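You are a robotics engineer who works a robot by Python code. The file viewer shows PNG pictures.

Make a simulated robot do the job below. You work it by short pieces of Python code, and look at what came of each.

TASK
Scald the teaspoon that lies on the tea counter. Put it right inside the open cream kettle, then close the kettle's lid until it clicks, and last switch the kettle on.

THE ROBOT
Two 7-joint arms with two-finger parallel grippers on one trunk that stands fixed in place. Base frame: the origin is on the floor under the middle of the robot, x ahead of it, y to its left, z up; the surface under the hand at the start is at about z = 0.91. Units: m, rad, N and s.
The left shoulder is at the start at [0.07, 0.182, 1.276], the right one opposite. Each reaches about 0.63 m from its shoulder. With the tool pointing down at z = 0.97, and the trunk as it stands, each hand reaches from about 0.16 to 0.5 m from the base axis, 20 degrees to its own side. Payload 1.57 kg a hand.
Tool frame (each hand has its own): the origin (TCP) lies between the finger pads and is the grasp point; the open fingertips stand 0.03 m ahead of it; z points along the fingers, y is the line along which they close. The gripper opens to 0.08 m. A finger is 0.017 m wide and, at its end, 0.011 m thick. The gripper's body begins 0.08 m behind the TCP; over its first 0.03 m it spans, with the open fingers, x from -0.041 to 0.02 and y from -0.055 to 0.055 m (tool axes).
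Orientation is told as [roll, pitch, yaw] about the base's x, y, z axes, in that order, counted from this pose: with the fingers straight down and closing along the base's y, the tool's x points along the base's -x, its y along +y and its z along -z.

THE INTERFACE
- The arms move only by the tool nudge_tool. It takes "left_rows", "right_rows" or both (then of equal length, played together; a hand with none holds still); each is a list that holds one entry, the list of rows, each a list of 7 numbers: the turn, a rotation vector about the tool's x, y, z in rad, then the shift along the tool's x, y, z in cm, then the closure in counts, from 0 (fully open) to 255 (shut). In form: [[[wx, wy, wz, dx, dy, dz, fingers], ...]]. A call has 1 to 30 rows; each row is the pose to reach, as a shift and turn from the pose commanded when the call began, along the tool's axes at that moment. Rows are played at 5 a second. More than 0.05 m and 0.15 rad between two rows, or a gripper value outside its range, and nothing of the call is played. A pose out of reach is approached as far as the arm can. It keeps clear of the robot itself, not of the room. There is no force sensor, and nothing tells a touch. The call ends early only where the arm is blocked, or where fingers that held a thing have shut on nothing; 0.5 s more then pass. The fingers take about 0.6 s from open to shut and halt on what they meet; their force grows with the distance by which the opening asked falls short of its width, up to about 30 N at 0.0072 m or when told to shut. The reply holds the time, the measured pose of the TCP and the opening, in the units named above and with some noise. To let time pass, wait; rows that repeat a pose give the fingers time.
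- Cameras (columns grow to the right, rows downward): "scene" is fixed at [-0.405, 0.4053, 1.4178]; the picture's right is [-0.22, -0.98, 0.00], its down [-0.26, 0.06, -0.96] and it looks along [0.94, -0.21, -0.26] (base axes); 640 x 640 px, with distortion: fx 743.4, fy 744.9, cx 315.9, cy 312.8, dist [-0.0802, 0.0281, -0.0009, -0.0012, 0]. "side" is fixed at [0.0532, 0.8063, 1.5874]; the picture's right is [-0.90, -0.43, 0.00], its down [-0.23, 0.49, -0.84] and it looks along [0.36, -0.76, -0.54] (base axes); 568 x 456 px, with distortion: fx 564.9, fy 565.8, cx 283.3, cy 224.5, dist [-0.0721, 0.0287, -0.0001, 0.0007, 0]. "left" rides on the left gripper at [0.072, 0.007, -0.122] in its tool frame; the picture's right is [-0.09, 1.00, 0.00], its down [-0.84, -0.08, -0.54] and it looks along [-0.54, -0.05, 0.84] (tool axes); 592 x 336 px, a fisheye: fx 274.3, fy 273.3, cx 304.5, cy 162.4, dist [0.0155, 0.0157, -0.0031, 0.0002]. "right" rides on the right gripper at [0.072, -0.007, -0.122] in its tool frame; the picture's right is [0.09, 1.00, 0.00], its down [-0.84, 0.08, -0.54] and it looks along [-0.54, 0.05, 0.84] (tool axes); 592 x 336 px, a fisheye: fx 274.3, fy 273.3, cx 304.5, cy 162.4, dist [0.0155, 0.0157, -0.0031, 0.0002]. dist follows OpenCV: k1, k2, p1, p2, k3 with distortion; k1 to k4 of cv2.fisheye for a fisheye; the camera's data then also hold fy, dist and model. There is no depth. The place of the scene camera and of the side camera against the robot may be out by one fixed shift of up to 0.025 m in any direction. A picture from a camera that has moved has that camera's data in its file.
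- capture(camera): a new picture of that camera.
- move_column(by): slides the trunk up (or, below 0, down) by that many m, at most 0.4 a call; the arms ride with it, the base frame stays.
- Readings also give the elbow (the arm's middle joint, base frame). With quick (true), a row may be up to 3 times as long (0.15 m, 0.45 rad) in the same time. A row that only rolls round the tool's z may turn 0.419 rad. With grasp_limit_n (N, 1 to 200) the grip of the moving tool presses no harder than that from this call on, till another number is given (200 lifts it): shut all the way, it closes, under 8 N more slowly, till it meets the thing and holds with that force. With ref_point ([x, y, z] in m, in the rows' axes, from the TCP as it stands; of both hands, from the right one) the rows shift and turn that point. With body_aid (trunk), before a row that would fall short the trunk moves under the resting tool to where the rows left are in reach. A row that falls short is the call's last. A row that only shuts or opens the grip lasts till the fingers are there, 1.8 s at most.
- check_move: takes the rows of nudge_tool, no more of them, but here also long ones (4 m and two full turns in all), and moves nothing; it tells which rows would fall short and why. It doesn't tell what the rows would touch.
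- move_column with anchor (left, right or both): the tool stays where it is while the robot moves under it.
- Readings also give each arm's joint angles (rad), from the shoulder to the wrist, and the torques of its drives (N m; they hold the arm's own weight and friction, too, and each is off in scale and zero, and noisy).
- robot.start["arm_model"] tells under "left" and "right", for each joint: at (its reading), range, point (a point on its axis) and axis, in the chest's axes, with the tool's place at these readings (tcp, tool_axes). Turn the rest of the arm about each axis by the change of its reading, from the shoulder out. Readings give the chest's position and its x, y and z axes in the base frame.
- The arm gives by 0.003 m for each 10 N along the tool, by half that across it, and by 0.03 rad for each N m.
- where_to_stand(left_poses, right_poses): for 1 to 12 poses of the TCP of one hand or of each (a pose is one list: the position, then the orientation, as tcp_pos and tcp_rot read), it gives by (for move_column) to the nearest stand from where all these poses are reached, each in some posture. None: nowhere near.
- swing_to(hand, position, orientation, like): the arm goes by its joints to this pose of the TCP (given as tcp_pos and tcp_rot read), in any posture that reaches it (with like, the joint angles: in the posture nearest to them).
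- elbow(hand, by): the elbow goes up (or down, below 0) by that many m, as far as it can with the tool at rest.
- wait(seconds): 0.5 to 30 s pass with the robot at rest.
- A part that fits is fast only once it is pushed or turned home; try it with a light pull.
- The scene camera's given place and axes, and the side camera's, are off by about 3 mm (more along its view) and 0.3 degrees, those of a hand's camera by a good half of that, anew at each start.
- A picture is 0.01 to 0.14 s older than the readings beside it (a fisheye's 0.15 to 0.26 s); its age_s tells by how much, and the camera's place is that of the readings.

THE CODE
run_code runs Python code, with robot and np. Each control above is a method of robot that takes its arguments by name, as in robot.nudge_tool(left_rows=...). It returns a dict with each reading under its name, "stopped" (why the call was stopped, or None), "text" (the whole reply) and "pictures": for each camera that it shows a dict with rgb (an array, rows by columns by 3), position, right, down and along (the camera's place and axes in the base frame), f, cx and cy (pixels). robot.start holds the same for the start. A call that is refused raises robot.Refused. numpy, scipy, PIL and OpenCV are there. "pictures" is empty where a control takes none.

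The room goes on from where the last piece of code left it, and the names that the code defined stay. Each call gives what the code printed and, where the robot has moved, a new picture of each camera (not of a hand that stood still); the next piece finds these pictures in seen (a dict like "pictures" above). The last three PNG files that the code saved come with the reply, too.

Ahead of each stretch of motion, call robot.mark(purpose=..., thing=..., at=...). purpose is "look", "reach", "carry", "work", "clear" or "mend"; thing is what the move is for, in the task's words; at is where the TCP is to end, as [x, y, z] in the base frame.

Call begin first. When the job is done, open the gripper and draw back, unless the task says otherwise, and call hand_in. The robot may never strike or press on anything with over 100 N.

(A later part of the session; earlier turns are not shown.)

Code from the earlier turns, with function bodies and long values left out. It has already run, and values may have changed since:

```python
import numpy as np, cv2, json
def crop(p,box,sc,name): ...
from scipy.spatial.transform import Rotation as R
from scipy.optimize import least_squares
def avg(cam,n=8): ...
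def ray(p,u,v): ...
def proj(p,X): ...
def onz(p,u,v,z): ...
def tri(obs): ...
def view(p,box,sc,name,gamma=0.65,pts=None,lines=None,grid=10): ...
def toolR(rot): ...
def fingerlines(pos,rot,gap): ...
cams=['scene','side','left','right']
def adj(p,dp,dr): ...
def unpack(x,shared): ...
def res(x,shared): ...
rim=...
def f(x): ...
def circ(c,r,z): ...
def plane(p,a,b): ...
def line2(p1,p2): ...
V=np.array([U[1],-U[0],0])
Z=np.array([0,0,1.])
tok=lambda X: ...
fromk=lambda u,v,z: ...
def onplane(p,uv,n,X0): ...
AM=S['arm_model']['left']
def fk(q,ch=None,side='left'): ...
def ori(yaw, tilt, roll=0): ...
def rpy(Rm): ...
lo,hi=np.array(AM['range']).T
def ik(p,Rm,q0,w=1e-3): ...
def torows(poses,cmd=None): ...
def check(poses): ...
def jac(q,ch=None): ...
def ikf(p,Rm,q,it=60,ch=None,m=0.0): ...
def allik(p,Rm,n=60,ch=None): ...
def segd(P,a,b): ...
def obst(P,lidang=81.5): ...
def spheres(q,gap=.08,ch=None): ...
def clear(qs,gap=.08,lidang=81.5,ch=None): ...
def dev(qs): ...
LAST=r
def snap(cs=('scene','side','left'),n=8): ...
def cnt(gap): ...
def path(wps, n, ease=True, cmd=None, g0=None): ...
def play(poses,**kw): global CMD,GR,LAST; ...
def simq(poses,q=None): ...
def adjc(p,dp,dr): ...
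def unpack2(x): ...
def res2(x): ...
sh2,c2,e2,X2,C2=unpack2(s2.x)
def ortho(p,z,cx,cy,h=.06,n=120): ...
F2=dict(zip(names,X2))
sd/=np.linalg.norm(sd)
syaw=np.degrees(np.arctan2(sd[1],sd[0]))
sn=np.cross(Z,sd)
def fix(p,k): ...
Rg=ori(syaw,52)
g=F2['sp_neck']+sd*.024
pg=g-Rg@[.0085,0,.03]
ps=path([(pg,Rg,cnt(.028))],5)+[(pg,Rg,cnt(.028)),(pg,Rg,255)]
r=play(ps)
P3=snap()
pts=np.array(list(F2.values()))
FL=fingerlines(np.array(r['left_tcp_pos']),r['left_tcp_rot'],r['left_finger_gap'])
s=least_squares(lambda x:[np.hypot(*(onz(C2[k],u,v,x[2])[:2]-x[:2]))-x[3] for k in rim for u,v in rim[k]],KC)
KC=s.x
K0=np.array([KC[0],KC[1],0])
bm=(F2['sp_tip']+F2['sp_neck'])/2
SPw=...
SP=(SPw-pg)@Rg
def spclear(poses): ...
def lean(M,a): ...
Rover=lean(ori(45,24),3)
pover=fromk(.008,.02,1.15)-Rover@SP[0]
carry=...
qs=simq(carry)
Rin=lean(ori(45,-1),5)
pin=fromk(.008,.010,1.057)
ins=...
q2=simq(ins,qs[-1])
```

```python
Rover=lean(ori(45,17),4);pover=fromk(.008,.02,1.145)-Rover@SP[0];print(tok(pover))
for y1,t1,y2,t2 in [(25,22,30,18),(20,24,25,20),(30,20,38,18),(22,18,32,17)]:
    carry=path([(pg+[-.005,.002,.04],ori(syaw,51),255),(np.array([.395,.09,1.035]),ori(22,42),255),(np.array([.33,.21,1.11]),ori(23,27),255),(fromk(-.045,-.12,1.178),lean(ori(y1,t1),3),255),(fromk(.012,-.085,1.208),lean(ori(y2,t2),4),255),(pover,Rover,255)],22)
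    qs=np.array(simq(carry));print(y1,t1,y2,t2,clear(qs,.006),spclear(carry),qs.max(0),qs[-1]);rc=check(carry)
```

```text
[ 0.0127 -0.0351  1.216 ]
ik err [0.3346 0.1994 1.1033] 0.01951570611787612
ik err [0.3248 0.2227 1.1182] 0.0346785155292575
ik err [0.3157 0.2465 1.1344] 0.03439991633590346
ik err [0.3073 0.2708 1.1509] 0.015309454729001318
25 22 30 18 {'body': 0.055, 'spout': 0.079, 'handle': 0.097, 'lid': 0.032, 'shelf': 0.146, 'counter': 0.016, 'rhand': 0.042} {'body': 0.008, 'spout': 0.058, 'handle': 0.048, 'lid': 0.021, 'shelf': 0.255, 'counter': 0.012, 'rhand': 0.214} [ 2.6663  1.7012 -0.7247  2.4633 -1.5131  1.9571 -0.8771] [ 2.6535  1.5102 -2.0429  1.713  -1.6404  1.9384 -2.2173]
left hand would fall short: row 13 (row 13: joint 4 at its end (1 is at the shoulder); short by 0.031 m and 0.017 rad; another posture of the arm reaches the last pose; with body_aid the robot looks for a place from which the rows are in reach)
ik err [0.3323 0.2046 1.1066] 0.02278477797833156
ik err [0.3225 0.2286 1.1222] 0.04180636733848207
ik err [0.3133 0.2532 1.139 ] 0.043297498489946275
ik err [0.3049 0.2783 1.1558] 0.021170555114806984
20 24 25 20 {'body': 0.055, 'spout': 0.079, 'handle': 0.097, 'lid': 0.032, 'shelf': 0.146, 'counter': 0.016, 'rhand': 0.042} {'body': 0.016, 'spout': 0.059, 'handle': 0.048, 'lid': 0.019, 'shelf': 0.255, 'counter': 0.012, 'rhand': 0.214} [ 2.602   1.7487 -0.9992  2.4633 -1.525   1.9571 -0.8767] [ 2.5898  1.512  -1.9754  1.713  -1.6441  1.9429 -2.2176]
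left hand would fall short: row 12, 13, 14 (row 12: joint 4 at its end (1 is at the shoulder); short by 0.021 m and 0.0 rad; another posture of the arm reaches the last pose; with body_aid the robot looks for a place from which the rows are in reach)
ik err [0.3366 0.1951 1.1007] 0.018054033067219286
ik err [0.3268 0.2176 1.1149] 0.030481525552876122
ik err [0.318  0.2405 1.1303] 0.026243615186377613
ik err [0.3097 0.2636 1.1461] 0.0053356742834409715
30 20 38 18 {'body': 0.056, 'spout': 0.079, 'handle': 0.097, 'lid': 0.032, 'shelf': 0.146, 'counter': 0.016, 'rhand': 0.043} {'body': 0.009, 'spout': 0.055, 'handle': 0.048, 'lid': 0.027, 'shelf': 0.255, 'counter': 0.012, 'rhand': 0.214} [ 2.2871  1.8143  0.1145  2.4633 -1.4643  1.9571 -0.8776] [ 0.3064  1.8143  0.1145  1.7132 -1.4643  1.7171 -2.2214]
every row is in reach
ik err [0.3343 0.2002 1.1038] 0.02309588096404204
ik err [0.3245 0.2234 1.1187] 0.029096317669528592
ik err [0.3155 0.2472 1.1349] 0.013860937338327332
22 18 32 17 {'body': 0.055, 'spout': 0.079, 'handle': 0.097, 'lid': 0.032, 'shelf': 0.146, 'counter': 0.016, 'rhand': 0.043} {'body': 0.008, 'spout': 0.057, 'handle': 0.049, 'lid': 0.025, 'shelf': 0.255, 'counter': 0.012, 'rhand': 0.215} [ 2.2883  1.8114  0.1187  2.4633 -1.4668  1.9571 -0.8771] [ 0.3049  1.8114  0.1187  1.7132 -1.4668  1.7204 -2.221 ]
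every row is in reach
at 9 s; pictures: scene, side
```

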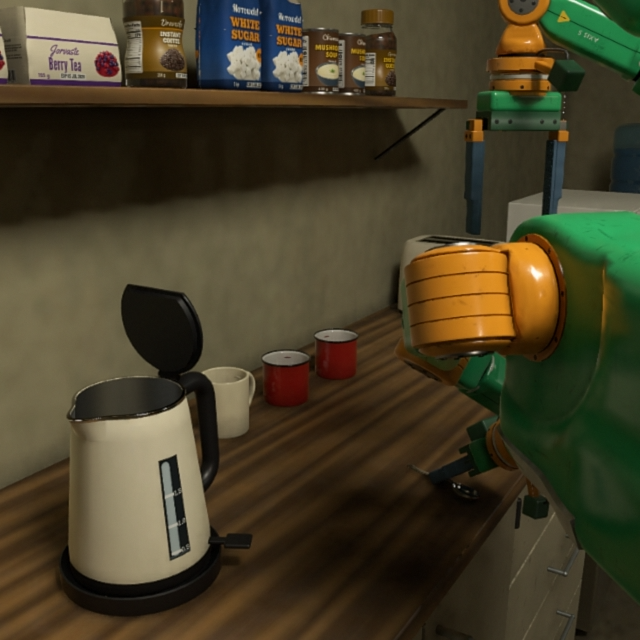

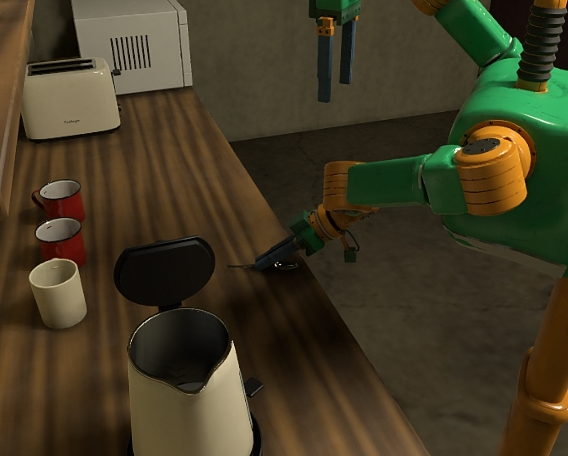

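```python
import time
from scipy.special import comb
qA=np.array(LAST['left_joint angles']);CH=np.array(LAST['chest position']);CA=np.array(LAST['chest axes']).T
print(fk(qA)[0]-LAST['left_tcp_pos'])
pl_=pg+[-.005,.002,.04];qL,_=ikf(pl_,ori(syaw,51),qA)
qin,_=ikf(pin,Rin,[1.7,1.25,-1.8,1.05,-1.45,1.5,-2.6]);print(qin)
def fkv(Q):
    n=len(Q);M=np.tile(np.eye(3),(n,1,1));t=np.zeros((n,3));pts=[]
    for i in range(7):
        p=np.array(AM['point'][i]);a=np.array(AM['axis'][i]);a=a/np.linalg.norm(a)
        pts.append((M@p+t)@CA.T+CH);Ri=R.from_rotvec(np.outer(Q[:,i]-AM['at'][i],a)).as_matrix()
        t=np.einsum('nij,nj->ni',M,p-Ri@p)+t;M=M@Ri
    return (M@np.array(AM['tcp'])+t)@CA.T+CH,CA@M@np.array(AM['tool_axes']).T,np.stack(pts,1)
TP=np.array([[x,y,z] for x in(-.02,.02) for y in(-.041,0,.041) for z in(-.08,-.115)]+[[-.041,y,-.08] for y in(-.025,.025)]+[[x,y,z] for x in(-.009,.009) for y in(-.016,.016) for z in(-.04,0,.03)]+SP.tolist()+[((SP[0]+SP[1])/2).tolist()])
N=30;tt=np.linspace(0,1,N);deg=5;B=np.array([comb(deg,k)*tt**k*(1-tt)**(deg-k) for k in range(deg+1)]).T
hi2=hi-.09;hi2[1]=1.45;hi2[0]=2.5
def cost(x):
    Q=B@np.vstack([qL,x.reshape(-1,7)]);p,M,pts=fkv(Q)
    W=np.einsum('nij,kj->nki',M,TP)+p[:,None];D=obst(W.reshape(-1,3))
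    r=[np.maximum(.03-D[k],0)*150 for k in('lid','body','handle')]
    r.append(np.maximum(.075-obst(pts[:,5])['rhand'],0)*100)
    r.append(np.maximum(Q-hi2,0).ravel()*15)
    r.append((M[-1]@SP[0]+p[-1]-fromk(.006,.018,1.147))*[300,100,200])
    r.append(R.from_matrix(M[-1]@lean(ori(45,12),3).T).as_rotvec()*3)
    r+=[np.diff(Q,axis=0).ravel()*1.5,np.diff(p,axis=0).ravel()*10,np.diff(p,2,axis=0).ravel()*60,np.diff(M,axis=0).ravel()*3]
    return np.concatenate(r)
x0=np.array([[1.55,.25,-1.95,2.1,-2.3,1.7,-.9],[1.8,.8,-1.8,2.5,-1.9,1.7,-1.],[2,1.3,-1.7,2.5,-1.5,1.8,-1.4],[2.2,1.45,-1.7,2.1,-1.5,1.9,-1.9],[2.2,1.4,-1.7,1.6,-1.6,1.9,-2.3]]).ravel()
so=least_squares(cost,x0,max_nfev=150);Q=B@np.vstack([qL,so.x.reshape(-1,7)]);pp,MM,_=fkv(Q)
for q,p,M in zip(Q,pp,MM):print(p.round(3),tok(p).round(3),np.degrees(rpy(M)).round(0),q.round(2),clear([q],.006)['lid'],spclear([(p,M,0)])['lid'],spclear([(p,M,0)])['body'])
print(tok(MM[-1]@SP[0]+pp[-1]))
```

```text
[-0.0039 -0.0005 -0.0005]
[ 1.6783  1.2939 -1.7878  1.0294 -1.4     1.4607 -2.6365]
[0.438 0.019 0.977] [-0.357 -0.226  0.977] [ -0. -51.  21.] [ 1.32 -0.13 -2.1   1.38 -2.53  1.54 -0.9 ] 0.184 0.383 0.331
[0.434 0.025 0.982] [-0.35  -0.225  0.982] [ -0. -47.  21.] [ 1.4  -0.07 -2.09  1.48 -2.44  1.5  -0.91] 0.172 0.374 0.326
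[0.43  0.032 0.987] [-0.342 -0.222  0.987] [ -1. -43.  21.] [ 1.45 -0.01 -2.08  1.57 -2.39  1.46 -0.92] 0.16 0.364 0.319
[0.427 0.039 0.991] [-0.335 -0.22   0.991] [ -2. -41.  21.] [ 1.49  0.07 -2.07  1.66 -2.37  1.43 -0.93] 0.146 0.354 0.311
[0.423 0.046 0.996] [-0.327 -0.217  0.996] [ -4. -39.  21.] [ 1.52  0.14 -2.05  1.74 -2.36  1.4  -0.94] 0.133 0.345 0.305
[0.419 0.053 1.   ] [-0.32  -0.216  1.   ] [ -5. -36.  21.] [ 1.53  0.22 -2.03  1.82 -2.36  1.37 -0.96] 0.121 0.336 0.298
[0.415 0.058 1.006] [-0.313 -0.215  1.006] [ -7. -34.  21.] [ 1.55  0.29 -2.01  1.88 -2.35  1.34 -0.98] 0.109 0.328 0.293
[0.41  0.063 1.011] [-0.306 -0.215  1.011] [ -9. -32.  21.] [ 1.57  0.37 -1.99  1.95 -2.33  1.31 -1.01] 0.1 0.32 0.288
[0.405 0.067 1.018] [-0.299 -0.216  1.018] [-10. -30.  20.] [ 1.59  0.44 -1.97  2.   -2.3   1.28 -1.05] 0.094 0.312 0.284
[0.399 0.071 1.025] [-0.292 -0.217  1.025] [-11. -27.  20.] [ 1.61  0.5  -1.95  2.05 -2.25  1.25 -1.1 ] 0.09 0.304 0.28
[0.392 0.076 1.033] [-0.284 -0.219  1.033] [-12. -25.  19.] [ 1.65  0.56 -1.93  2.09 -2.19  1.21 -1.15] 0.09 0.296 0.276
[0.384 0.08  1.043] [-0.275 -0.222  1.043] [-13. -22.  18.] [ 1.68  0.62 -1.92  2.13 -2.1   1.18 -1.21] 0.092 0.288 0.273
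[0.375 0.085 1.053] [-0.266 -0.224  1.053] [-14. -19.  18.] [ 1.73  0.68 -1.91  2.16 -2.    1.16 -1.28] 0.095 0.279 0.269
[0.366 0.09  1.064] [-0.256 -0.227  1.064] [-14. -16.  17.] [ 1.78  0.74 -1.9   2.18 -1.89  1.14 -1.35] 0.101 0.27 0.265
[0.357 0.096 1.075] [-0.245 -0.229  1.075] [-14. -13.  17.] [ 1.84  0.79 -1.9   2.2  -1.77  1.13 -1.42] 0.109 0.261 0.261
[0.347 0.103 1.088] [-0.233 -0.231  1.088] [-15. -10.  17.] [ 1.9   0.85 -1.9   2.21 -1.64  1.13 -1.5 ] 0.118 0.251 0.257
[0.337 0.111 1.101] [-0.221 -0.233  1.101] [-15.  -7.  17.] [ 1.97  0.91 -1.91  2.21 -1.51  1.14 -1.58] 0.128 0.242 0.252
[0.328 0.12  1.114] [-0.208 -0.234  1.114] [-16.  -4.  17.] [ 2.04  0.96 -1.92  2.21 -1.39  1.17 -1.66] 0.137 0.233 0.247
[0.319 0.129 1.128] [-0.195 -0.233  1.128] [-16.  -2.  17.] [ 2.11  1.02 -1.93  2.2  -1.27  1.21 -1.74] 0.141 0.223 0.241
[0.311 0.141 1.141] [-0.181 -0.231  1.141] [-17.   1.  17.] [ 2.18  1.08 -1.95  2.17 -1.17  1.26 -1.83] 0.132 0.213 0.233
[0.304 0.154 1.154] [-0.166 -0.226  1.154] [-18.   3.  16.] [ 2.24  1.14 -1.97  2.14 -1.08  1.33 -1.91] 0.12 0.201 0.224
[0.298 0.171 1.166] [-0.151 -0.219  1.166] [-19.   4.  16.] [ 2.3   1.2  -1.99  2.1  -1.02  1.41 -1.99] 0.108 0.188 0.213
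[0.295 0.191 1.176] [-0.134 -0.207  1.176] [-19.   5.  16.] [ 2.36  1.27 -2.01  2.05 -0.98  1.5  -2.08] 0.092 0.172 0.198
[0.293 0.214 1.184] [-0.116 -0.191  1.184] [-19.   6.  15.] [ 2.41  1.32 -2.03  1.98 -0.97  1.6  -2.17] 0.075 0.153 0.176
[0.294 0.243 1.19 ] [-0.096 -0.171  1.19 ] [-19.   6.  16.] [ 2.45  1.38 -2.04  1.89 -0.99  1.7  -2.26] 0.057 0.131 0.148
[0.296 0.276 1.194] [-0.074 -0.146  1.194] [-19.   5.  18.] [ 2.48  1.42 -2.05  1.79 -1.04  1.79 -2.35] 0.044 0.099 0.113
[0.298 0.314 1.197] [-0.049 -0.118  1.197] [-18.   3.  20.] [ 2.5   1.45 -2.04  1.66 -1.12  1.88 -2.45] 0.043 0.065 0.072
[0.301 0.356 1.201] [-0.021 -0.086  1.201] [-17.   1.  24.] [ 2.51  1.47 -2.01  1.5  -1.22  1.94 -2.56] 0.025 0.032 0.025
[0.305 0.401 1.209] [ 0.008 -0.052  1.209] [-15.  -2.  30.] [ 2.51  1.46 -1.97  1.32 -1.35  1.97 -2.68] 0.026 0.028 0.026
[0.31  0.449 1.223] [ 0.039 -0.015  1.223] [-15.  -7.  35.] [ 2.5   1.42 -1.9   1.1  -1.49  1.96 -2.82] 0.053 0.058 0.042
[0.0104 0.0225 1.1463]
at 9 s; pictures: none, as the robot has not moved
```

```python
Rover=lean(ori(45,10),11);pover=fromk(.003,.018,1.145)-Rover@SP[0];print(tok(pover))
W=[(pg+[-.005,.002,.04],ori(syaw,50),255),(fromk(-.27,-.215,1.04),lean(ori(24,34),4),255),(fromk(-.15,-.172,1.135),lean(ori(30,15),11),255),(fromk(-.045,-.112,1.20),lean(ori(37,9),15),255),(fromk(.01,-.062,1.22),lean(ori(42,10),14),255),(pover,Rover,255)]
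fine=path(W,80);qs=np.array(simq(fine));print(clear(qs,.006),spclear(fine),qs.max(0),qs[-1])
carry=path(W,22);qs=np.array(simq(carry));print(qs.round(2))
Rin=lean(ori(45,0),5);pin=fromk(.008,.008,1.057)
ins=path([(fromk(.014,-.006,1.165),lean(ori(45,4),8),255),(fromk(.011,.008,1.11),lean(ori(45,0),6),255),(pin,Rin,255)],10,cmd=[pover,Rover])
q2=simq(ins,qs[-1])
for ps_,q in zip(ins,q2):print(tok(ps_[0]),q.round(2),clear([q],.006),spclear([ps_])['body'])
rc=check(carry+ins[2:])
```

```text
[ 0.0175 -0.028   1.221 ]
{'body': 0.065, 'spout': 0.08, 'handle': 0.102, 'lid': 0.018, 'shelf': 0.122, 'counter': 0.011, 'rhand': 0.03} {'body': 0.018, 'spout': 0.064, 'handle': 0.048, 'lid': 0.009, 'shelf': 0.242, 'counter': 0.007, 'rhand': 0.183} [ 2.1167  1.8284  0.1917  2.4065 -1.316   1.9571 -0.8802] [ 0.1899  1.8284  0.1917  1.4453 -1.316   1.7189 -2.4096]
[[ 1.21 -0.19 -2.16  1.19 -2.59  1.45 -0.9 ]
 [ 1.28 -0.16 -2.12  1.31 -2.55  1.5  -0.91]
 [ 1.36 -0.09 -2.07  1.46 -2.5   1.55 -0.92]
 [ 1.43  0.01 -2.01  1.65 -2.44  1.6  -0.9 ]
 [ 1.49  0.16 -1.96  1.85 -2.38  1.62 -0.88]
 [ 1.55  0.31 -1.92  2.03 -2.32  1.62 -0.88]
 [ 1.6   0.45 -1.88  2.16 -2.24  1.61 -0.91]
 [ 1.66  0.6  -1.83  2.27 -2.15  1.58 -0.96]
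 [ 1.72  0.75 -1.78  2.34 -2.04  1.55 -1.04]
 [ 1.78  0.91 -1.72  2.39 -1.91  1.51 -1.15]
 [ 1.84  1.07 -1.68  2.41 -1.78  1.5  -1.27]
 [ 1.9   1.21 -1.64  2.4  -1.66  1.51 -1.41]
 [ 1.95  1.34 -1.59  2.37 -1.55  1.55 -1.54]
 [ 2.    1.45 -1.55  2.31 -1.46  1.61 -1.67]
 [ 2.04  1.53 -1.52  2.23 -1.39  1.69 -1.79]
 [ 2.08  1.59 -1.49  2.13 -1.35  1.77 -1.91]
 [ 2.1   1.62 -1.46  2.02 -1.35  1.83 -2.02]
 [ 2.12  1.63 -1.44  1.88 -1.38  1.9  -2.13]
 [ 2.13  1.61 -1.42  1.74 -1.44  1.96 -2.23]
 [ 1.01  1.6  -0.33  1.61 -1.49  1.96 -2.32]
 [ 2.46  1.51 -1.8   1.49 -1.55  1.96 -2.36]
 [ 2.45  1.48 -1.81  1.45 -1.55  1.95 -2.38]]
[ 0.0173 -0.0261  1.2169] [ 2.43  1.48 -1.82  1.43 -1.55  1.93 -2.39] {'body': 0.069, 'spout': 0.076, 'handle': 0.098, 'lid': 0.035, 'shelf': 0.121, 'counter': 0.28, 'rhand': 0.209} 0.043
[ 0.0165 -0.0208  1.2049] [ 2.39  1.46 -1.85  1.39 -1.54  1.9  -2.42] {'body': 0.059, 'spout': 0.066, 'handle': 0.087, 'lid': 0.036, 'shelf': 0.11, 'counter': 0.268, 'rhand': 0.209} 0.034
[ 0.0152 -0.013   1.1855] [ 2.33  1.44 -1.9   1.32 -1.52  1.83 -2.46] {'body': 0.045, 'spout': 0.05, 'handle': 0.07, 'lid': 0.038, 'shelf': 0.097, 'counter': 0.248, 'rhand': 0.209} 0.03
[ 0.014  -0.0059  1.1646] [ 2.26  1.41 -1.94  1.25 -1.49  1.76 -2.51] {'body': 0.033, 'spout': 0.037, 'handle': 0.055, 'lid': 0.028, 'shelf': 0.087, 'counter': 0.228, 'rhand': 0.209} 0.028
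[0.0127 0.0012 1.143 ] [ 2.18  1.36 -1.98  1.16 -1.44  1.69 -2.56] {'body': 0.027, 'spout': 0.025, 'handle': 0.044, 'lid': 0.015, 'shelf': 0.083, 'counter': 0.206, 'rhand': 0.209} 0.027
[0.0115 0.0068 1.1208] [ 2.09  1.32 -2.02  1.08 -1.39  1.62 -2.61] {'body': 0.025, 'spout': 0.017, 'handle': 0.039, 'lid': 0.016, 'shelf': 0.086, 'counter': 0.184, 'rhand': 0.209} 0.024
[0.0104 0.0085 1.0981] [ 2.02  1.31 -2.04  1.08 -1.37  1.54 -2.62] {'body': 0.024, 'spout': 0.015, 'handle': 0.04, 'lid': 0.016, 'shelf': 0.101, 'counter': 0.161, 'rhand': 0.209} 0.016
[0.0093 0.0089 1.0759] [ 1.95  1.31 -2.06  1.08 -1.35  1.46 -2.62] {'body': 0.022, 'spout': 0.014, 'handle': 0.041, 'lid': 0.016, 'shelf': 0.118, 'counter': 0.139, 'rhand': 0.209} 0.018
[0.0084 0.0083 1.0617] [ 1.91  1.31 -2.08  1.09 -1.33  1.4  -2.61] {'body': 0.018, 'spout': 0.014, 'handle': 0.041, 'lid': 0.017, 'shelf': 0.13, 'counter': 0.125, 'rhand': 0.209} 0.02
[0.008 0.008 1.057] [ 1.89  1.31 -2.08  1.09 -1.33  1.39 -2.61] {'body': 0.013, 'spout': 0.014, 'handle': 0.04, 'lid': 0.017, 'shelf': 0.134, 'counter': 0.12, 'rhand': 0.209} 0.02
every row is in reach
at 9 s; pictures: scene, side
```

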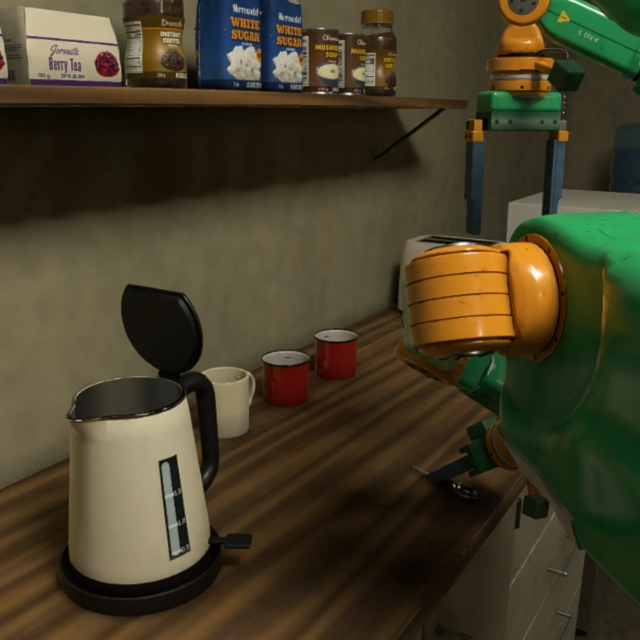

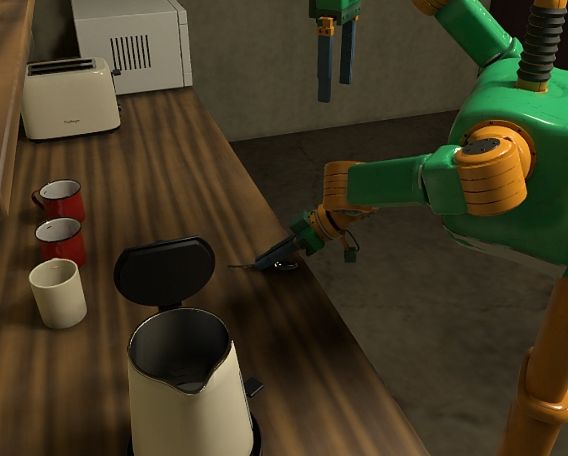

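```python
N=80;tt=np.linspace(0,1,N);deg=7;B=np.array([comb(deg,k)*tt**k*(1-tt)**(deg-k) for k in range(deg+1)]).T
qq=qs[2:].copy();qq[-3]=(qq[-4]+qq[-2])/2;qq[:,1]=np.minimum(qq[:,1],1.47)
Qi=np.stack([np.interp(tt,np.linspace(0,1,len(qq)),qq[:,j]) for j in range(7)],1)
x0=np.linalg.lstsq(B[:,1:],Qi-np.outer(B[:,0],qL),rcond=None)[0].ravel()
hi2[1]=1.49
def cost(x):
    Q=B@np.vstack([qL,x.reshape(-1,7)]);p,M,pts=fkv(Q)
    W=np.einsum('nij,kj->nki',M,TP)+p[:,None];D=obst(W.reshape(-1,3))
    r=[np.maximum(.028-D[k],0)*100 for k in('lid','body')]
    r.append(np.maximum(.08-obst(pts[:,5])['rhand'],0)*50)
    r.append(np.maximum(Q-hi2,0).ravel()*10)
    r.append((tok(M[-1]@SP[0]+p[-1])-[.006,.018,1.143])*[300,200,200])
    r.append(R.from_matrix(M[-1]@lean(ori(45,8),6).T).as_rotvec()*8)
    r+=[np.diff(Q,axis=0).ravel()*1.5,np.diff(p,axis=0).ravel()*50,np.diff(p,2,axis=0).ravel()*200,np.diff(M,axis=0).ravel()*8]
    return np.concatenate(r)
so=least_squares(cost,x0,max_nfev=200);Q=B@np.vstack([qL,so.x.reshape(-1,7)]);pp,MM,_=fkv(Q)
for q,p,M in list(zip(Q,pp,MM))[1::3]:print(p.round(3),tok(p).round(3),np.degrees(rpy(M)).round(0),q.round(2),clear([q],.006)['rhand'],clear([q],.006)['lid'],spclear([(p,M,0)])['lid'],spclear([(p,M,0)])['body'])
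print(tok(MM[-1]@SP[0]+pp[-1]))
W=[(p,M,255) for p,M in zip(pp,MM)];pover,Rover=pp[-1],MM[-1]
carry=path(W,24);qs=np.array(simq(carry));print(qs.round(2),clear(qs,.006),spclear(path(W,100)))
rc=check(carry+ins[4:])
```

```text
[0.436 0.023 0.98 ] [-0.353 -0.225  0.98 ] [ -0. -50.  22.] [ 1.34 -0.11 -2.1   1.43 -2.52  1.55 -0.89] 0.069 0.179 0.378 0.328
[0.429 0.035 0.987] [-0.34  -0.221  0.987] [ -1. -49.  24.] [ 1.38 -0.03 -2.07  1.55 -2.5   1.58 -0.87] 0.068 0.164 0.363 0.315
[0.423 0.046 0.995] [-0.327 -0.218  0.995] [ -2. -47.  25.] [ 1.39  0.05 -2.02  1.67 -2.51  1.62 -0.87] 0.07 0.147 0.349 0.302
[0.417 0.058 1.003] [-0.315 -0.213  1.003] [ -3. -46.  26.] [ 1.39  0.13 -1.98  1.77 -2.52  1.66 -0.87] 0.07 0.132 0.335 0.29
[0.411 0.07  1.012] [-0.302 -0.209  1.012] [ -4. -45.  28.] [ 1.41  0.2  -1.95  1.86 -2.51  1.68 -0.87] 0.068 0.119 0.321 0.277
[0.405 0.081 1.022] [-0.29  -0.205  1.022] [ -5. -43.  29.] [ 1.44  0.27 -1.92  1.95 -2.47  1.7  -0.86] 0.062 0.107 0.306 0.264
[0.399 0.093 1.031] [-0.277 -0.202  1.031] [ -6. -41.  30.] [ 1.48  0.34 -1.91  2.04 -2.43  1.7  -0.85] 0.057 0.099 0.292 0.251
[0.391 0.105 1.04 ] [-0.263 -0.199  1.04 ] [ -6. -39.  31.] [ 1.53  0.41 -1.9   2.12 -2.37  1.69 -0.84] 0.049 0.093 0.277 0.238
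[0.384 0.117 1.049] [-0.249 -0.196  1.049] [ -6. -37.  32.] [ 1.59  0.48 -1.9   2.19 -2.3   1.67 -0.83] 0.044 0.09 0.262 0.224
[0.377 0.128 1.058] [-0.236 -0.193  1.058] [ -6. -35.  33.] [ 1.64  0.55 -1.9   2.25 -2.24  1.65 -0.83] 0.04 0.091 0.247 0.211
[0.37  0.14  1.067] [-0.223 -0.189  1.067] [ -7. -34.  34.] [ 1.7   0.62 -1.9   2.3  -2.18  1.62 -0.84] 0.039 0.094 0.233 0.198
[0.365 0.151 1.076] [-0.212 -0.186  1.076] [ -7. -32.  35.] [ 1.75  0.69 -1.89  2.34 -2.12  1.6  -0.86] 0.041 0.098 0.219 0.187
[0.36  0.161 1.086] [-0.201 -0.181  1.086] [ -7. -31.  36.] [ 1.81  0.76 -1.89  2.38 -2.06  1.58 -0.9 ] 0.044 0.104 0.205 0.176
[0.356 0.172 1.095] [-0.191 -0.177  1.095] [ -7. -29.  37.] [ 1.86  0.83 -1.88  2.4  -2.    1.56 -0.94] 0.049 0.112 0.191 0.166
[0.352 0.182 1.106] [-0.18  -0.173  1.106] [ -8. -28.  38.] [ 1.92  0.91 -1.87  2.42 -1.93  1.55 -0.99] 0.055 0.122 0.177 0.156
[0.346 0.192 1.116] [-0.17  -0.17   1.116] [ -8. -26.  39.] [ 1.98  0.98 -1.86  2.42 -1.85  1.55 -1.05] 0.063 0.117 0.162 0.146
[0.34  0.202 1.127] [-0.158 -0.167  1.127] [ -8. -25.  40.] [ 2.05  1.04 -1.86  2.42 -1.76  1.55 -1.11] 0.073 0.11 0.148 0.135
[0.331 0.211 1.139] [-0.145 -0.167  1.139] [ -8. -22.  41.] [ 2.12  1.11 -1.86  2.42 -1.67  1.57 -1.17] 0.085 0.105 0.134 0.125
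[0.322 0.221 1.151] [-0.132 -0.167  1.151] [ -7. -20.  42.] [ 2.2   1.17 -1.85  2.41 -1.57  1.6  -1.23] 0.097 0.103 0.121 0.116
[0.311 0.23  1.163] [-0.118 -0.168  1.163] [ -7. -18.  43.] [ 2.28  1.23 -1.85  2.39 -1.47  1.64 -1.29] 0.11 0.104 0.108 0.107
[0.301 0.242 1.176] [-0.103 -0.167  1.176] [ -7. -16.  44.] [ 2.35  1.3  -1.85  2.35 -1.39  1.7  -1.36] 0.121 0.101 0.096 0.098
[0.293 0.257 1.188] [-0.086 -0.162  1.188] [ -7. -14.  45.] [ 2.42  1.36 -1.85  2.31 -1.33  1.77 -1.44] 0.137 0.092 0.081 0.086
[0.288 0.277 1.199] [-0.069 -0.151  1.199] [ -7. -13.  46.] [ 2.47  1.42 -1.84  2.24 -1.31  1.85 -1.54] 0.157 0.08 0.063 0.068
[0.287 0.304 1.208] [-0.049 -0.133  1.208] [ -7. -12.  47.] [ 2.5   1.47 -1.83  2.14 -1.33  1.93 -1.66] 0.179 0.062 0.042 0.044
[0.289 0.337 1.214] [-0.026 -0.108  1.214] [ -6. -12.  48.] [ 2.51  1.51 -1.83  2.   -1.4   2.   -1.82] 0.206 0.037 0.023 0.021
[0.297 0.376 1.216] [-0.004 -0.075  1.216] [ -6. -11.  48.] [ 2.5   1.52 -1.85  1.81 -1.5   2.01 -2.03] 0.209 0.02 0.036 0.035
[0.315 0.419 1.218] [ 0.014 -0.032  1.218] [ -7. -12.  47.] [ 2.5   1.47 -1.9   1.55 -1.59  1.95 -2.29] 0.209 0.032 0.042 0.045
[0.006  0.0173 1.1424]
ik err [0.291  0.3489 1.2151] 0.014335975380704233
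ik err [0.2968 0.376  1.2162] 0.017963026593203434
[[ 1.21 -0.19 -2.16  1.19 -2.59  1.45 -0.9 ]
 [ 1.27 -0.16 -2.13  1.3  -2.56  1.5  -0.9 ]
 [ 1.34 -0.09 -2.08  1.45 -2.52  1.56 -0.89]
 [ 1.4   0.02 -2.05  1.65 -2.49  1.6  -0.85]
 [ 1.46  0.14 -2.02  1.82 -2.46  1.63 -0.82]
 [ 1.51  0.26 -1.99  1.97 -2.42  1.65 -0.8 ]
 [ 1.56  0.37 -1.95  2.09 -2.36  1.66 -0.81]
 [ 1.61  0.49 -1.92  2.2  -2.29  1.65 -0.82]
 [ 1.66  0.61 -1.87  2.29 -2.2   1.65 -0.85]
 [ 1.72  0.73 -1.83  2.36 -2.11  1.63 -0.9 ]
 [ 1.79  0.86 -1.79  2.4  -2.01  1.62 -0.98]
 [ 1.85  0.98 -1.74  2.42 -1.88  1.62 -1.06]
 [ 1.92  1.08 -1.69  2.42 -1.75  1.64 -1.15]
 [ 1.99  1.17 -1.64  2.41 -1.61  1.67 -1.22]
 [ 2.05  1.26 -1.59  2.38 -1.48  1.73 -1.29]
 [ 2.1   1.33 -1.55  2.34 -1.38  1.8  -1.38]
 [ 2.15  1.41 -1.52  2.26 -1.33  1.88 -1.49]
 [ 2.17  1.46 -1.5   2.17 -1.34  1.95 -1.61]
 [ 2.68  1.49 -2.02  2.07 -1.36  1.96 -1.75]
 [ 2.92  1.49 -2.28  1.94 -1.41  1.96 -1.89]
 [ 2.92  1.48 -2.31  1.8  -1.47  1.96 -2.03]
 [ 2.91  1.48 -2.32  1.67 -1.52  1.95 -2.18]
 [ 2.89  1.46 -2.33  1.58 -1.54  1.91 -2.27]
 [ 2.89  1.45 -2.34  1.55 -1.54  1.89 -2.3 ]] {'body': 0.065, 'spout': 0.079, 'handle': 0.097, 'lid': 0.016, 'shelf': 0.131, 'counter': 0.017, 'rhand': 0.04} {'body': 0.019, 'spout': 0.06, 'handle': 0.058, 'lid': 0.023, 'shelf': 0.249, 'counter': 0.007, 'rhand': 0.181}
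every row is in reach
at 9 s; pictures: scene, side
```

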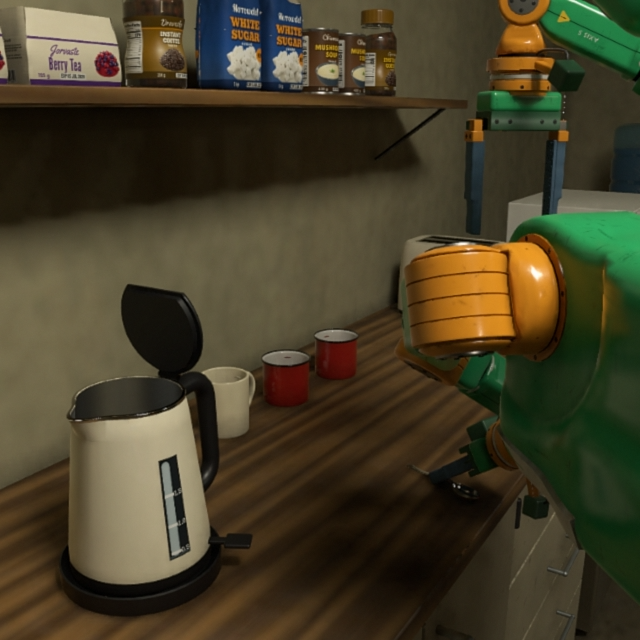

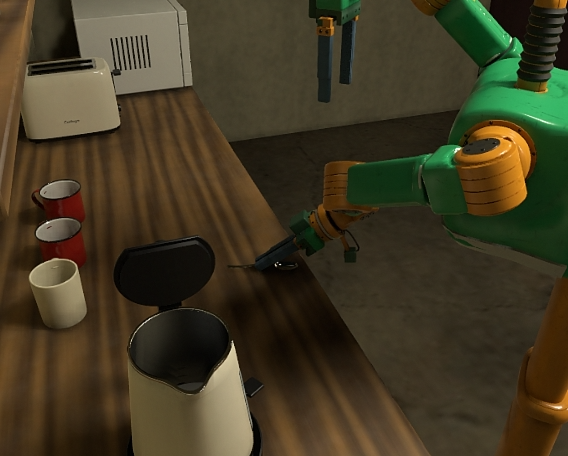

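```python
Rmid=lean(ori(43,15),11);pmid=fromk(-.10,-.16,1.17)
W=[(pg+[-.005,.003,.04],ori(syaw,50),255),(fromk(-.265,-.2,1.04),lean(ori(30,38),5),255),(fromk(-.175,-.175,1.11),lean(ori(38,25),9),255),(pmid,Rmid,255)]
carry=path(W,15);qs=np.array(simq(carry));print(qs.max(0),clear(qs,.006),spclear(carry))
rc=check(carry)
if rc['text'].startswith('every'):
    robot.mark(purpose='carry',thing='teaspoon',at=pin.tolist());r=play(carry)
    P4=snap();Rt=toolR(r['left_tcp_rot']);pt=np.array(r['left_tcp_pos']);sp=SP@Rt.T+pt
    FL=fingerlines(pt,r['left_tcp_rot'],r['left_finger_gap'])
    def around(p,X,h,sc,name,**k):
        u,v=proj(p,X)[0].astype(int);view(p,(u-h,v-h,u+h,v+h),sc,name,gamma=.5,**k)
    for k,n in zip(('scene','side','left'),'abc'):around(P4[k],sp[2],80,5,n+'.png',pts=sp,lines=FL)
```

```text
[ 2.0226  1.4054 -1.5149  2.4462 -1.4514  1.7169 -0.7926] {'body': 0.115, 'spout': 0.195, 'handle': 0.138, 'lid': 0.089, 'shelf': 0.234, 'counter': 0.016, 'rhand': 0.035} {'body': 0.094, 'spout': 0.19, 'handle': 0.095, 'lid': 0.095, 'shelf': 0.372, 'counter': 0.012, 'rhand': 0.186}
every row is in reach
time: 12.5
left_tcp_pos: [0.3034, 0.2474, 1.1703]
left_tcp_rot: [-0.203, -0.265, 0.804]
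left_finger_gap: 0.0053
left_joint angles: [2.011, 1.4, -1.491, 2.395, -1.445, 1.723, -1.372]
left_joint torques: [3.67, -1.1, 2.88, -1.2, -0.17, -0.24, -0.06]
left_elbow: [0.1249, 0.3932, 1.3023]
left joints allow a turn about the tool's z of: [1.571, -4.363]
trunk travel left (down, up): [-0.914, 0.026]
chest position: [0.0033, 0.0021, 1.2767]
chest axes: [[1.0, 0.0, -0.0021], [0.0, 1.0, -0.0017], [0.0021, 0.0017, 1.0]]
stopped None err [-0.0007 -0.0008  0.0003] [-0.001  -0.0046  0.0007]
at 13 s; pictures: scene, left, side, a.png, b.png, c.png
```

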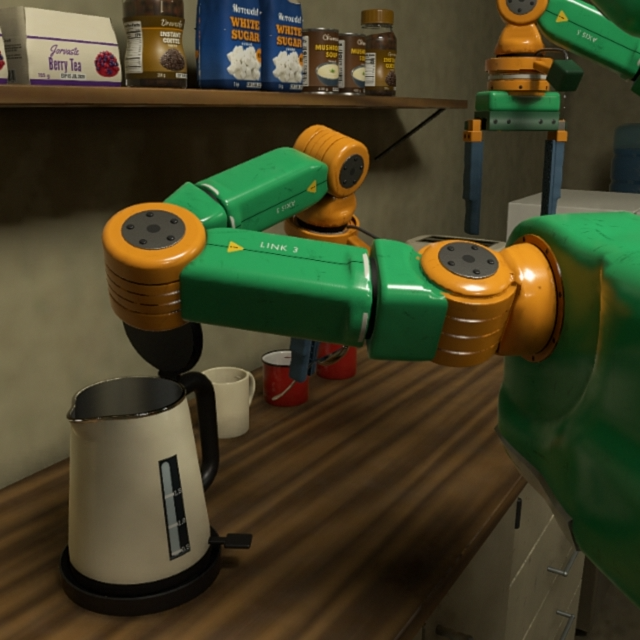

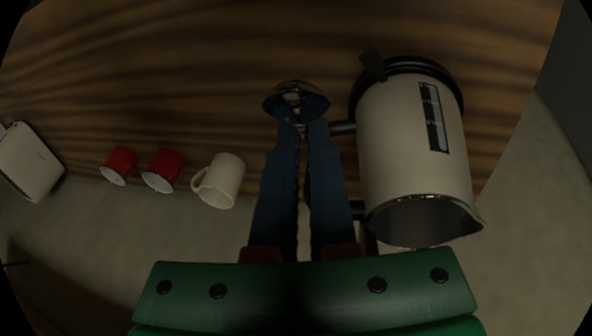

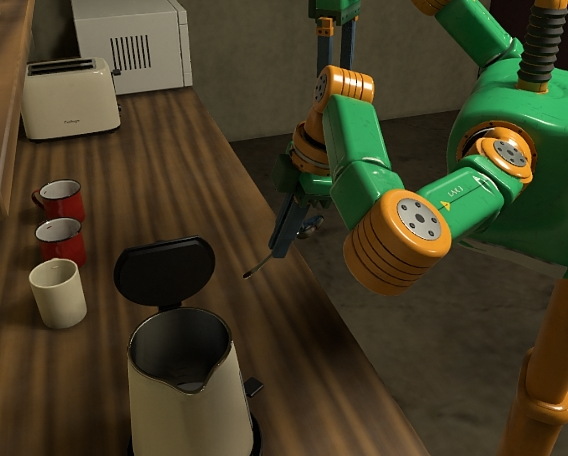

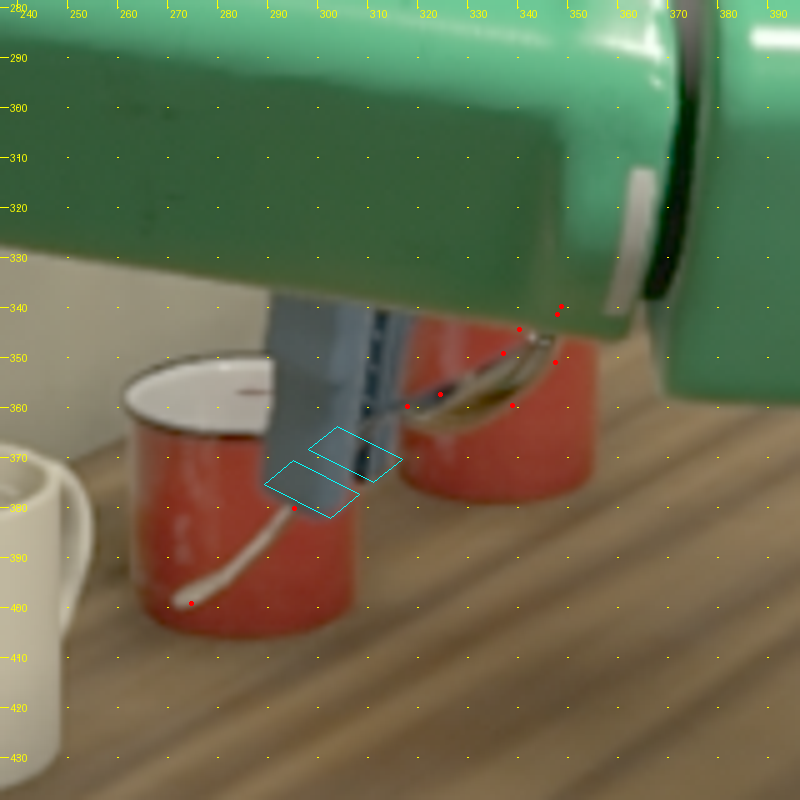

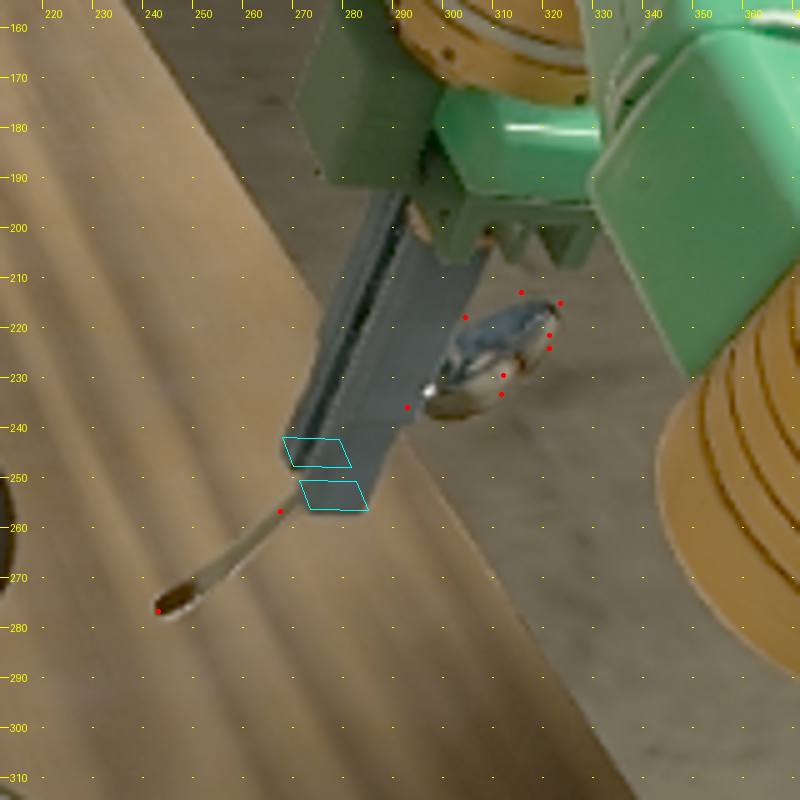

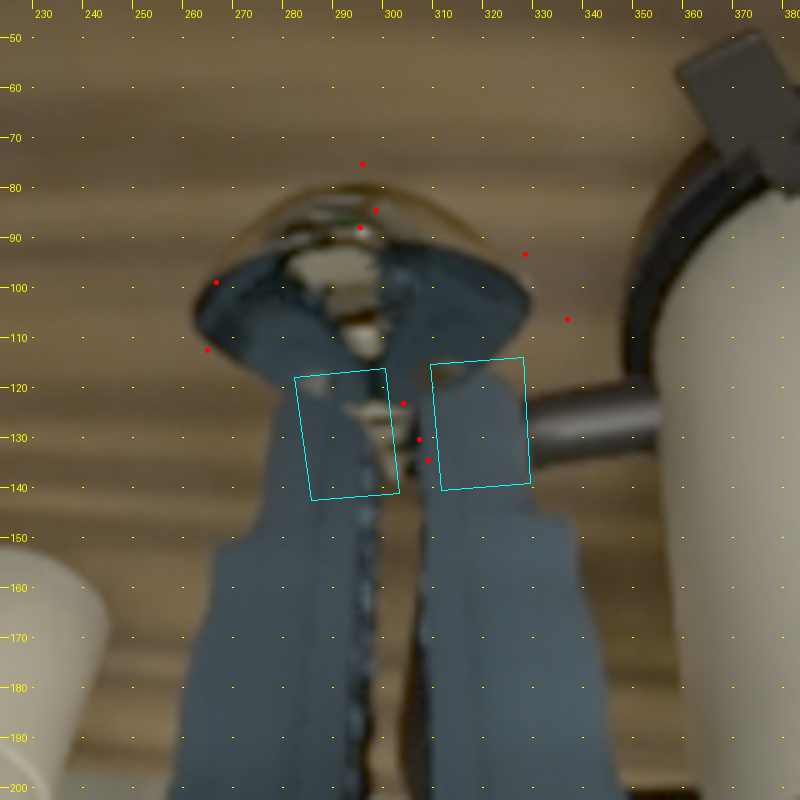

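```python
view(P4['left'],(340,40,500,260),4,'a.png',gamma=.5,pts=pts,lines=[circ(KC,KC[3],KC[2]),circ(KC,.089,.9085)])
Rin=lean(ori(45,0),5);pin=fromk(.008,.009,1.057)
W=[(fromk(-.045,-.135,1.198),lean(ori(46,13),13),255),(fromk(.0,-.097,1.214),lean(ori(47,12),12),255),(fromk(.02,-.048,1.221),lean(ori(46,11),9),255),(fromk(.016,-.016,1.195),lean(ori(45,7),7),255),(fromk(.012,.005,1.13),lean(ori(45,1),6),255),(pin,Rin,255)]
go=path(W,22);qs=np.array(simq(go))
for ps_,q in zip(go,qs):
    a=clear([q],.006);b=spclear([ps_]);print(tok(ps_[0]).round(3),q.round(2),[a[k] for k in('body','lid','shelf')],b['body'],b['lid'])
print(spclear(path(W,100)))
rc=check(go)
```

```text
[-0.097 -0.159  1.172] [ 2.01  1.42 -1.49  2.37 -1.44  1.73 -1.41] [0.113, 0.094, 0.266] 0.092 0.092
[-0.087 -0.156  1.177] [ 2.03  1.47 -1.47  2.36 -1.41  1.75 -1.46] [0.108, 0.088, 0.267] 0.084 0.083
[-0.071 -0.15   1.185] [ 2.06  1.54 -1.45  2.32 -1.38  1.79 -1.53] [0.1, 0.08, 0.256] 0.071 0.069
[-0.056 -0.142  1.193] [ 2.08  1.59 -1.43  2.27 -1.36  1.83 -1.61] [0.092, 0.071, 0.245] 0.057 0.057
[-0.042 -0.133  1.199] [ 2.1   1.63 -1.41  2.21 -1.36  1.88 -1.7 ] [0.084, 0.061, 0.232] 0.042 0.045
[-0.028 -0.121  1.205] [ 2.11  1.65 -1.4   2.13 -1.37  1.92 -1.79] [0.077, 0.05, 0.219] 0.027 0.033
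[-0.013 -0.109  1.21 ] [ 2.1   1.66 -1.37  2.04 -1.39  1.96 -1.88] [0.073, 0.04, 0.205] 0.018 0.029
[ 0.    -0.097  1.214] [ 1.78  1.67 -1.07  1.95 -1.4   1.96 -1.98] [0.07, 0.036, 0.191] 0.021 0.036
[ 0.011 -0.081  1.217] [ 1.47  1.66 -0.79  1.84 -1.43  1.96 -2.09] [0.068, 0.034, 0.174] 0.033 0.046
[ 0.017 -0.062  1.22 ] [ 0.9   1.64 -0.24  1.71 -1.48  1.96 -2.19] [0.068, 0.035, 0.155] 0.049 0.054
[ 0.02  -0.046  1.221] [ 0.39  1.76  0.11  1.59 -1.4   1.82 -2.29] [0.069, 0.038, 0.139] 0.053 0.056
[ 0.019 -0.03   1.212] [ 0.14  1.84  0.19  1.47 -1.33  1.71 -2.39] [0.063, 0.038, 0.124] 0.042 0.046
[ 0.016 -0.017  1.197] [-0.06  1.9   0.24  1.36 -1.26  1.63 -2.47] [0.053, 0.037, 0.104] 0.03 0.041
[ 0.015 -0.009  1.182] [-0.2   1.93  0.27  1.28 -1.21  1.58 -2.53] [0.043, 0.037, 0.091] 0.027 0.042
[ 0.014 -0.003  1.165] [-0.35  1.95  0.3   1.2  -1.15  1.53 -2.59] [0.033, 0.027, 0.082] 0.025 0.044
[0.013 0.002 1.147] [-0.48  1.97  0.33  1.14 -1.1   1.48 -2.64] [0.026, 0.015, 0.08] 0.025 0.045
[0.012 0.005 1.128] [-0.57  1.97  0.34  1.11 -1.07  1.43 -2.66] [0.025, 0.015, 0.085] 0.026 0.047
[0.01  0.007 1.11 ] [-0.65  1.97  0.35  1.11 -1.05  1.37 -2.67] [0.025, 0.014, 0.095] 0.019 0.048
[0.009 0.008 1.091] [-0.74  1.97  0.36  1.1  -1.02  1.31 -2.68] [0.024, 0.014, 0.107] 0.016 0.052
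[0.008 0.009 1.072] [-0.82  1.98  0.38  1.09 -1.    1.25 -2.69] [0.023, 0.016, 0.121] 0.019 0.06
[0.008 0.009 1.061] [-0.87  1.98  0.39  1.08 -0.99  1.22 -2.7 ] [0.017, 0.017, 0.13] 0.02 0.066
[0.008 0.009 1.057] [-0.89  1.98  0.39  1.08 -0.98  1.2  -2.7 ] [0.013, 0.017, 0.134] 0.021 0.069
{'body': 0.015, 'spout': 0.026, 'handle': 0.047, 'lid': 0.028, 'shelf': 0.251, 'counter': 0.068, 'rhand': 0.191}
every row is in reach
at 13 s; pictures: scene, side, a.png
```

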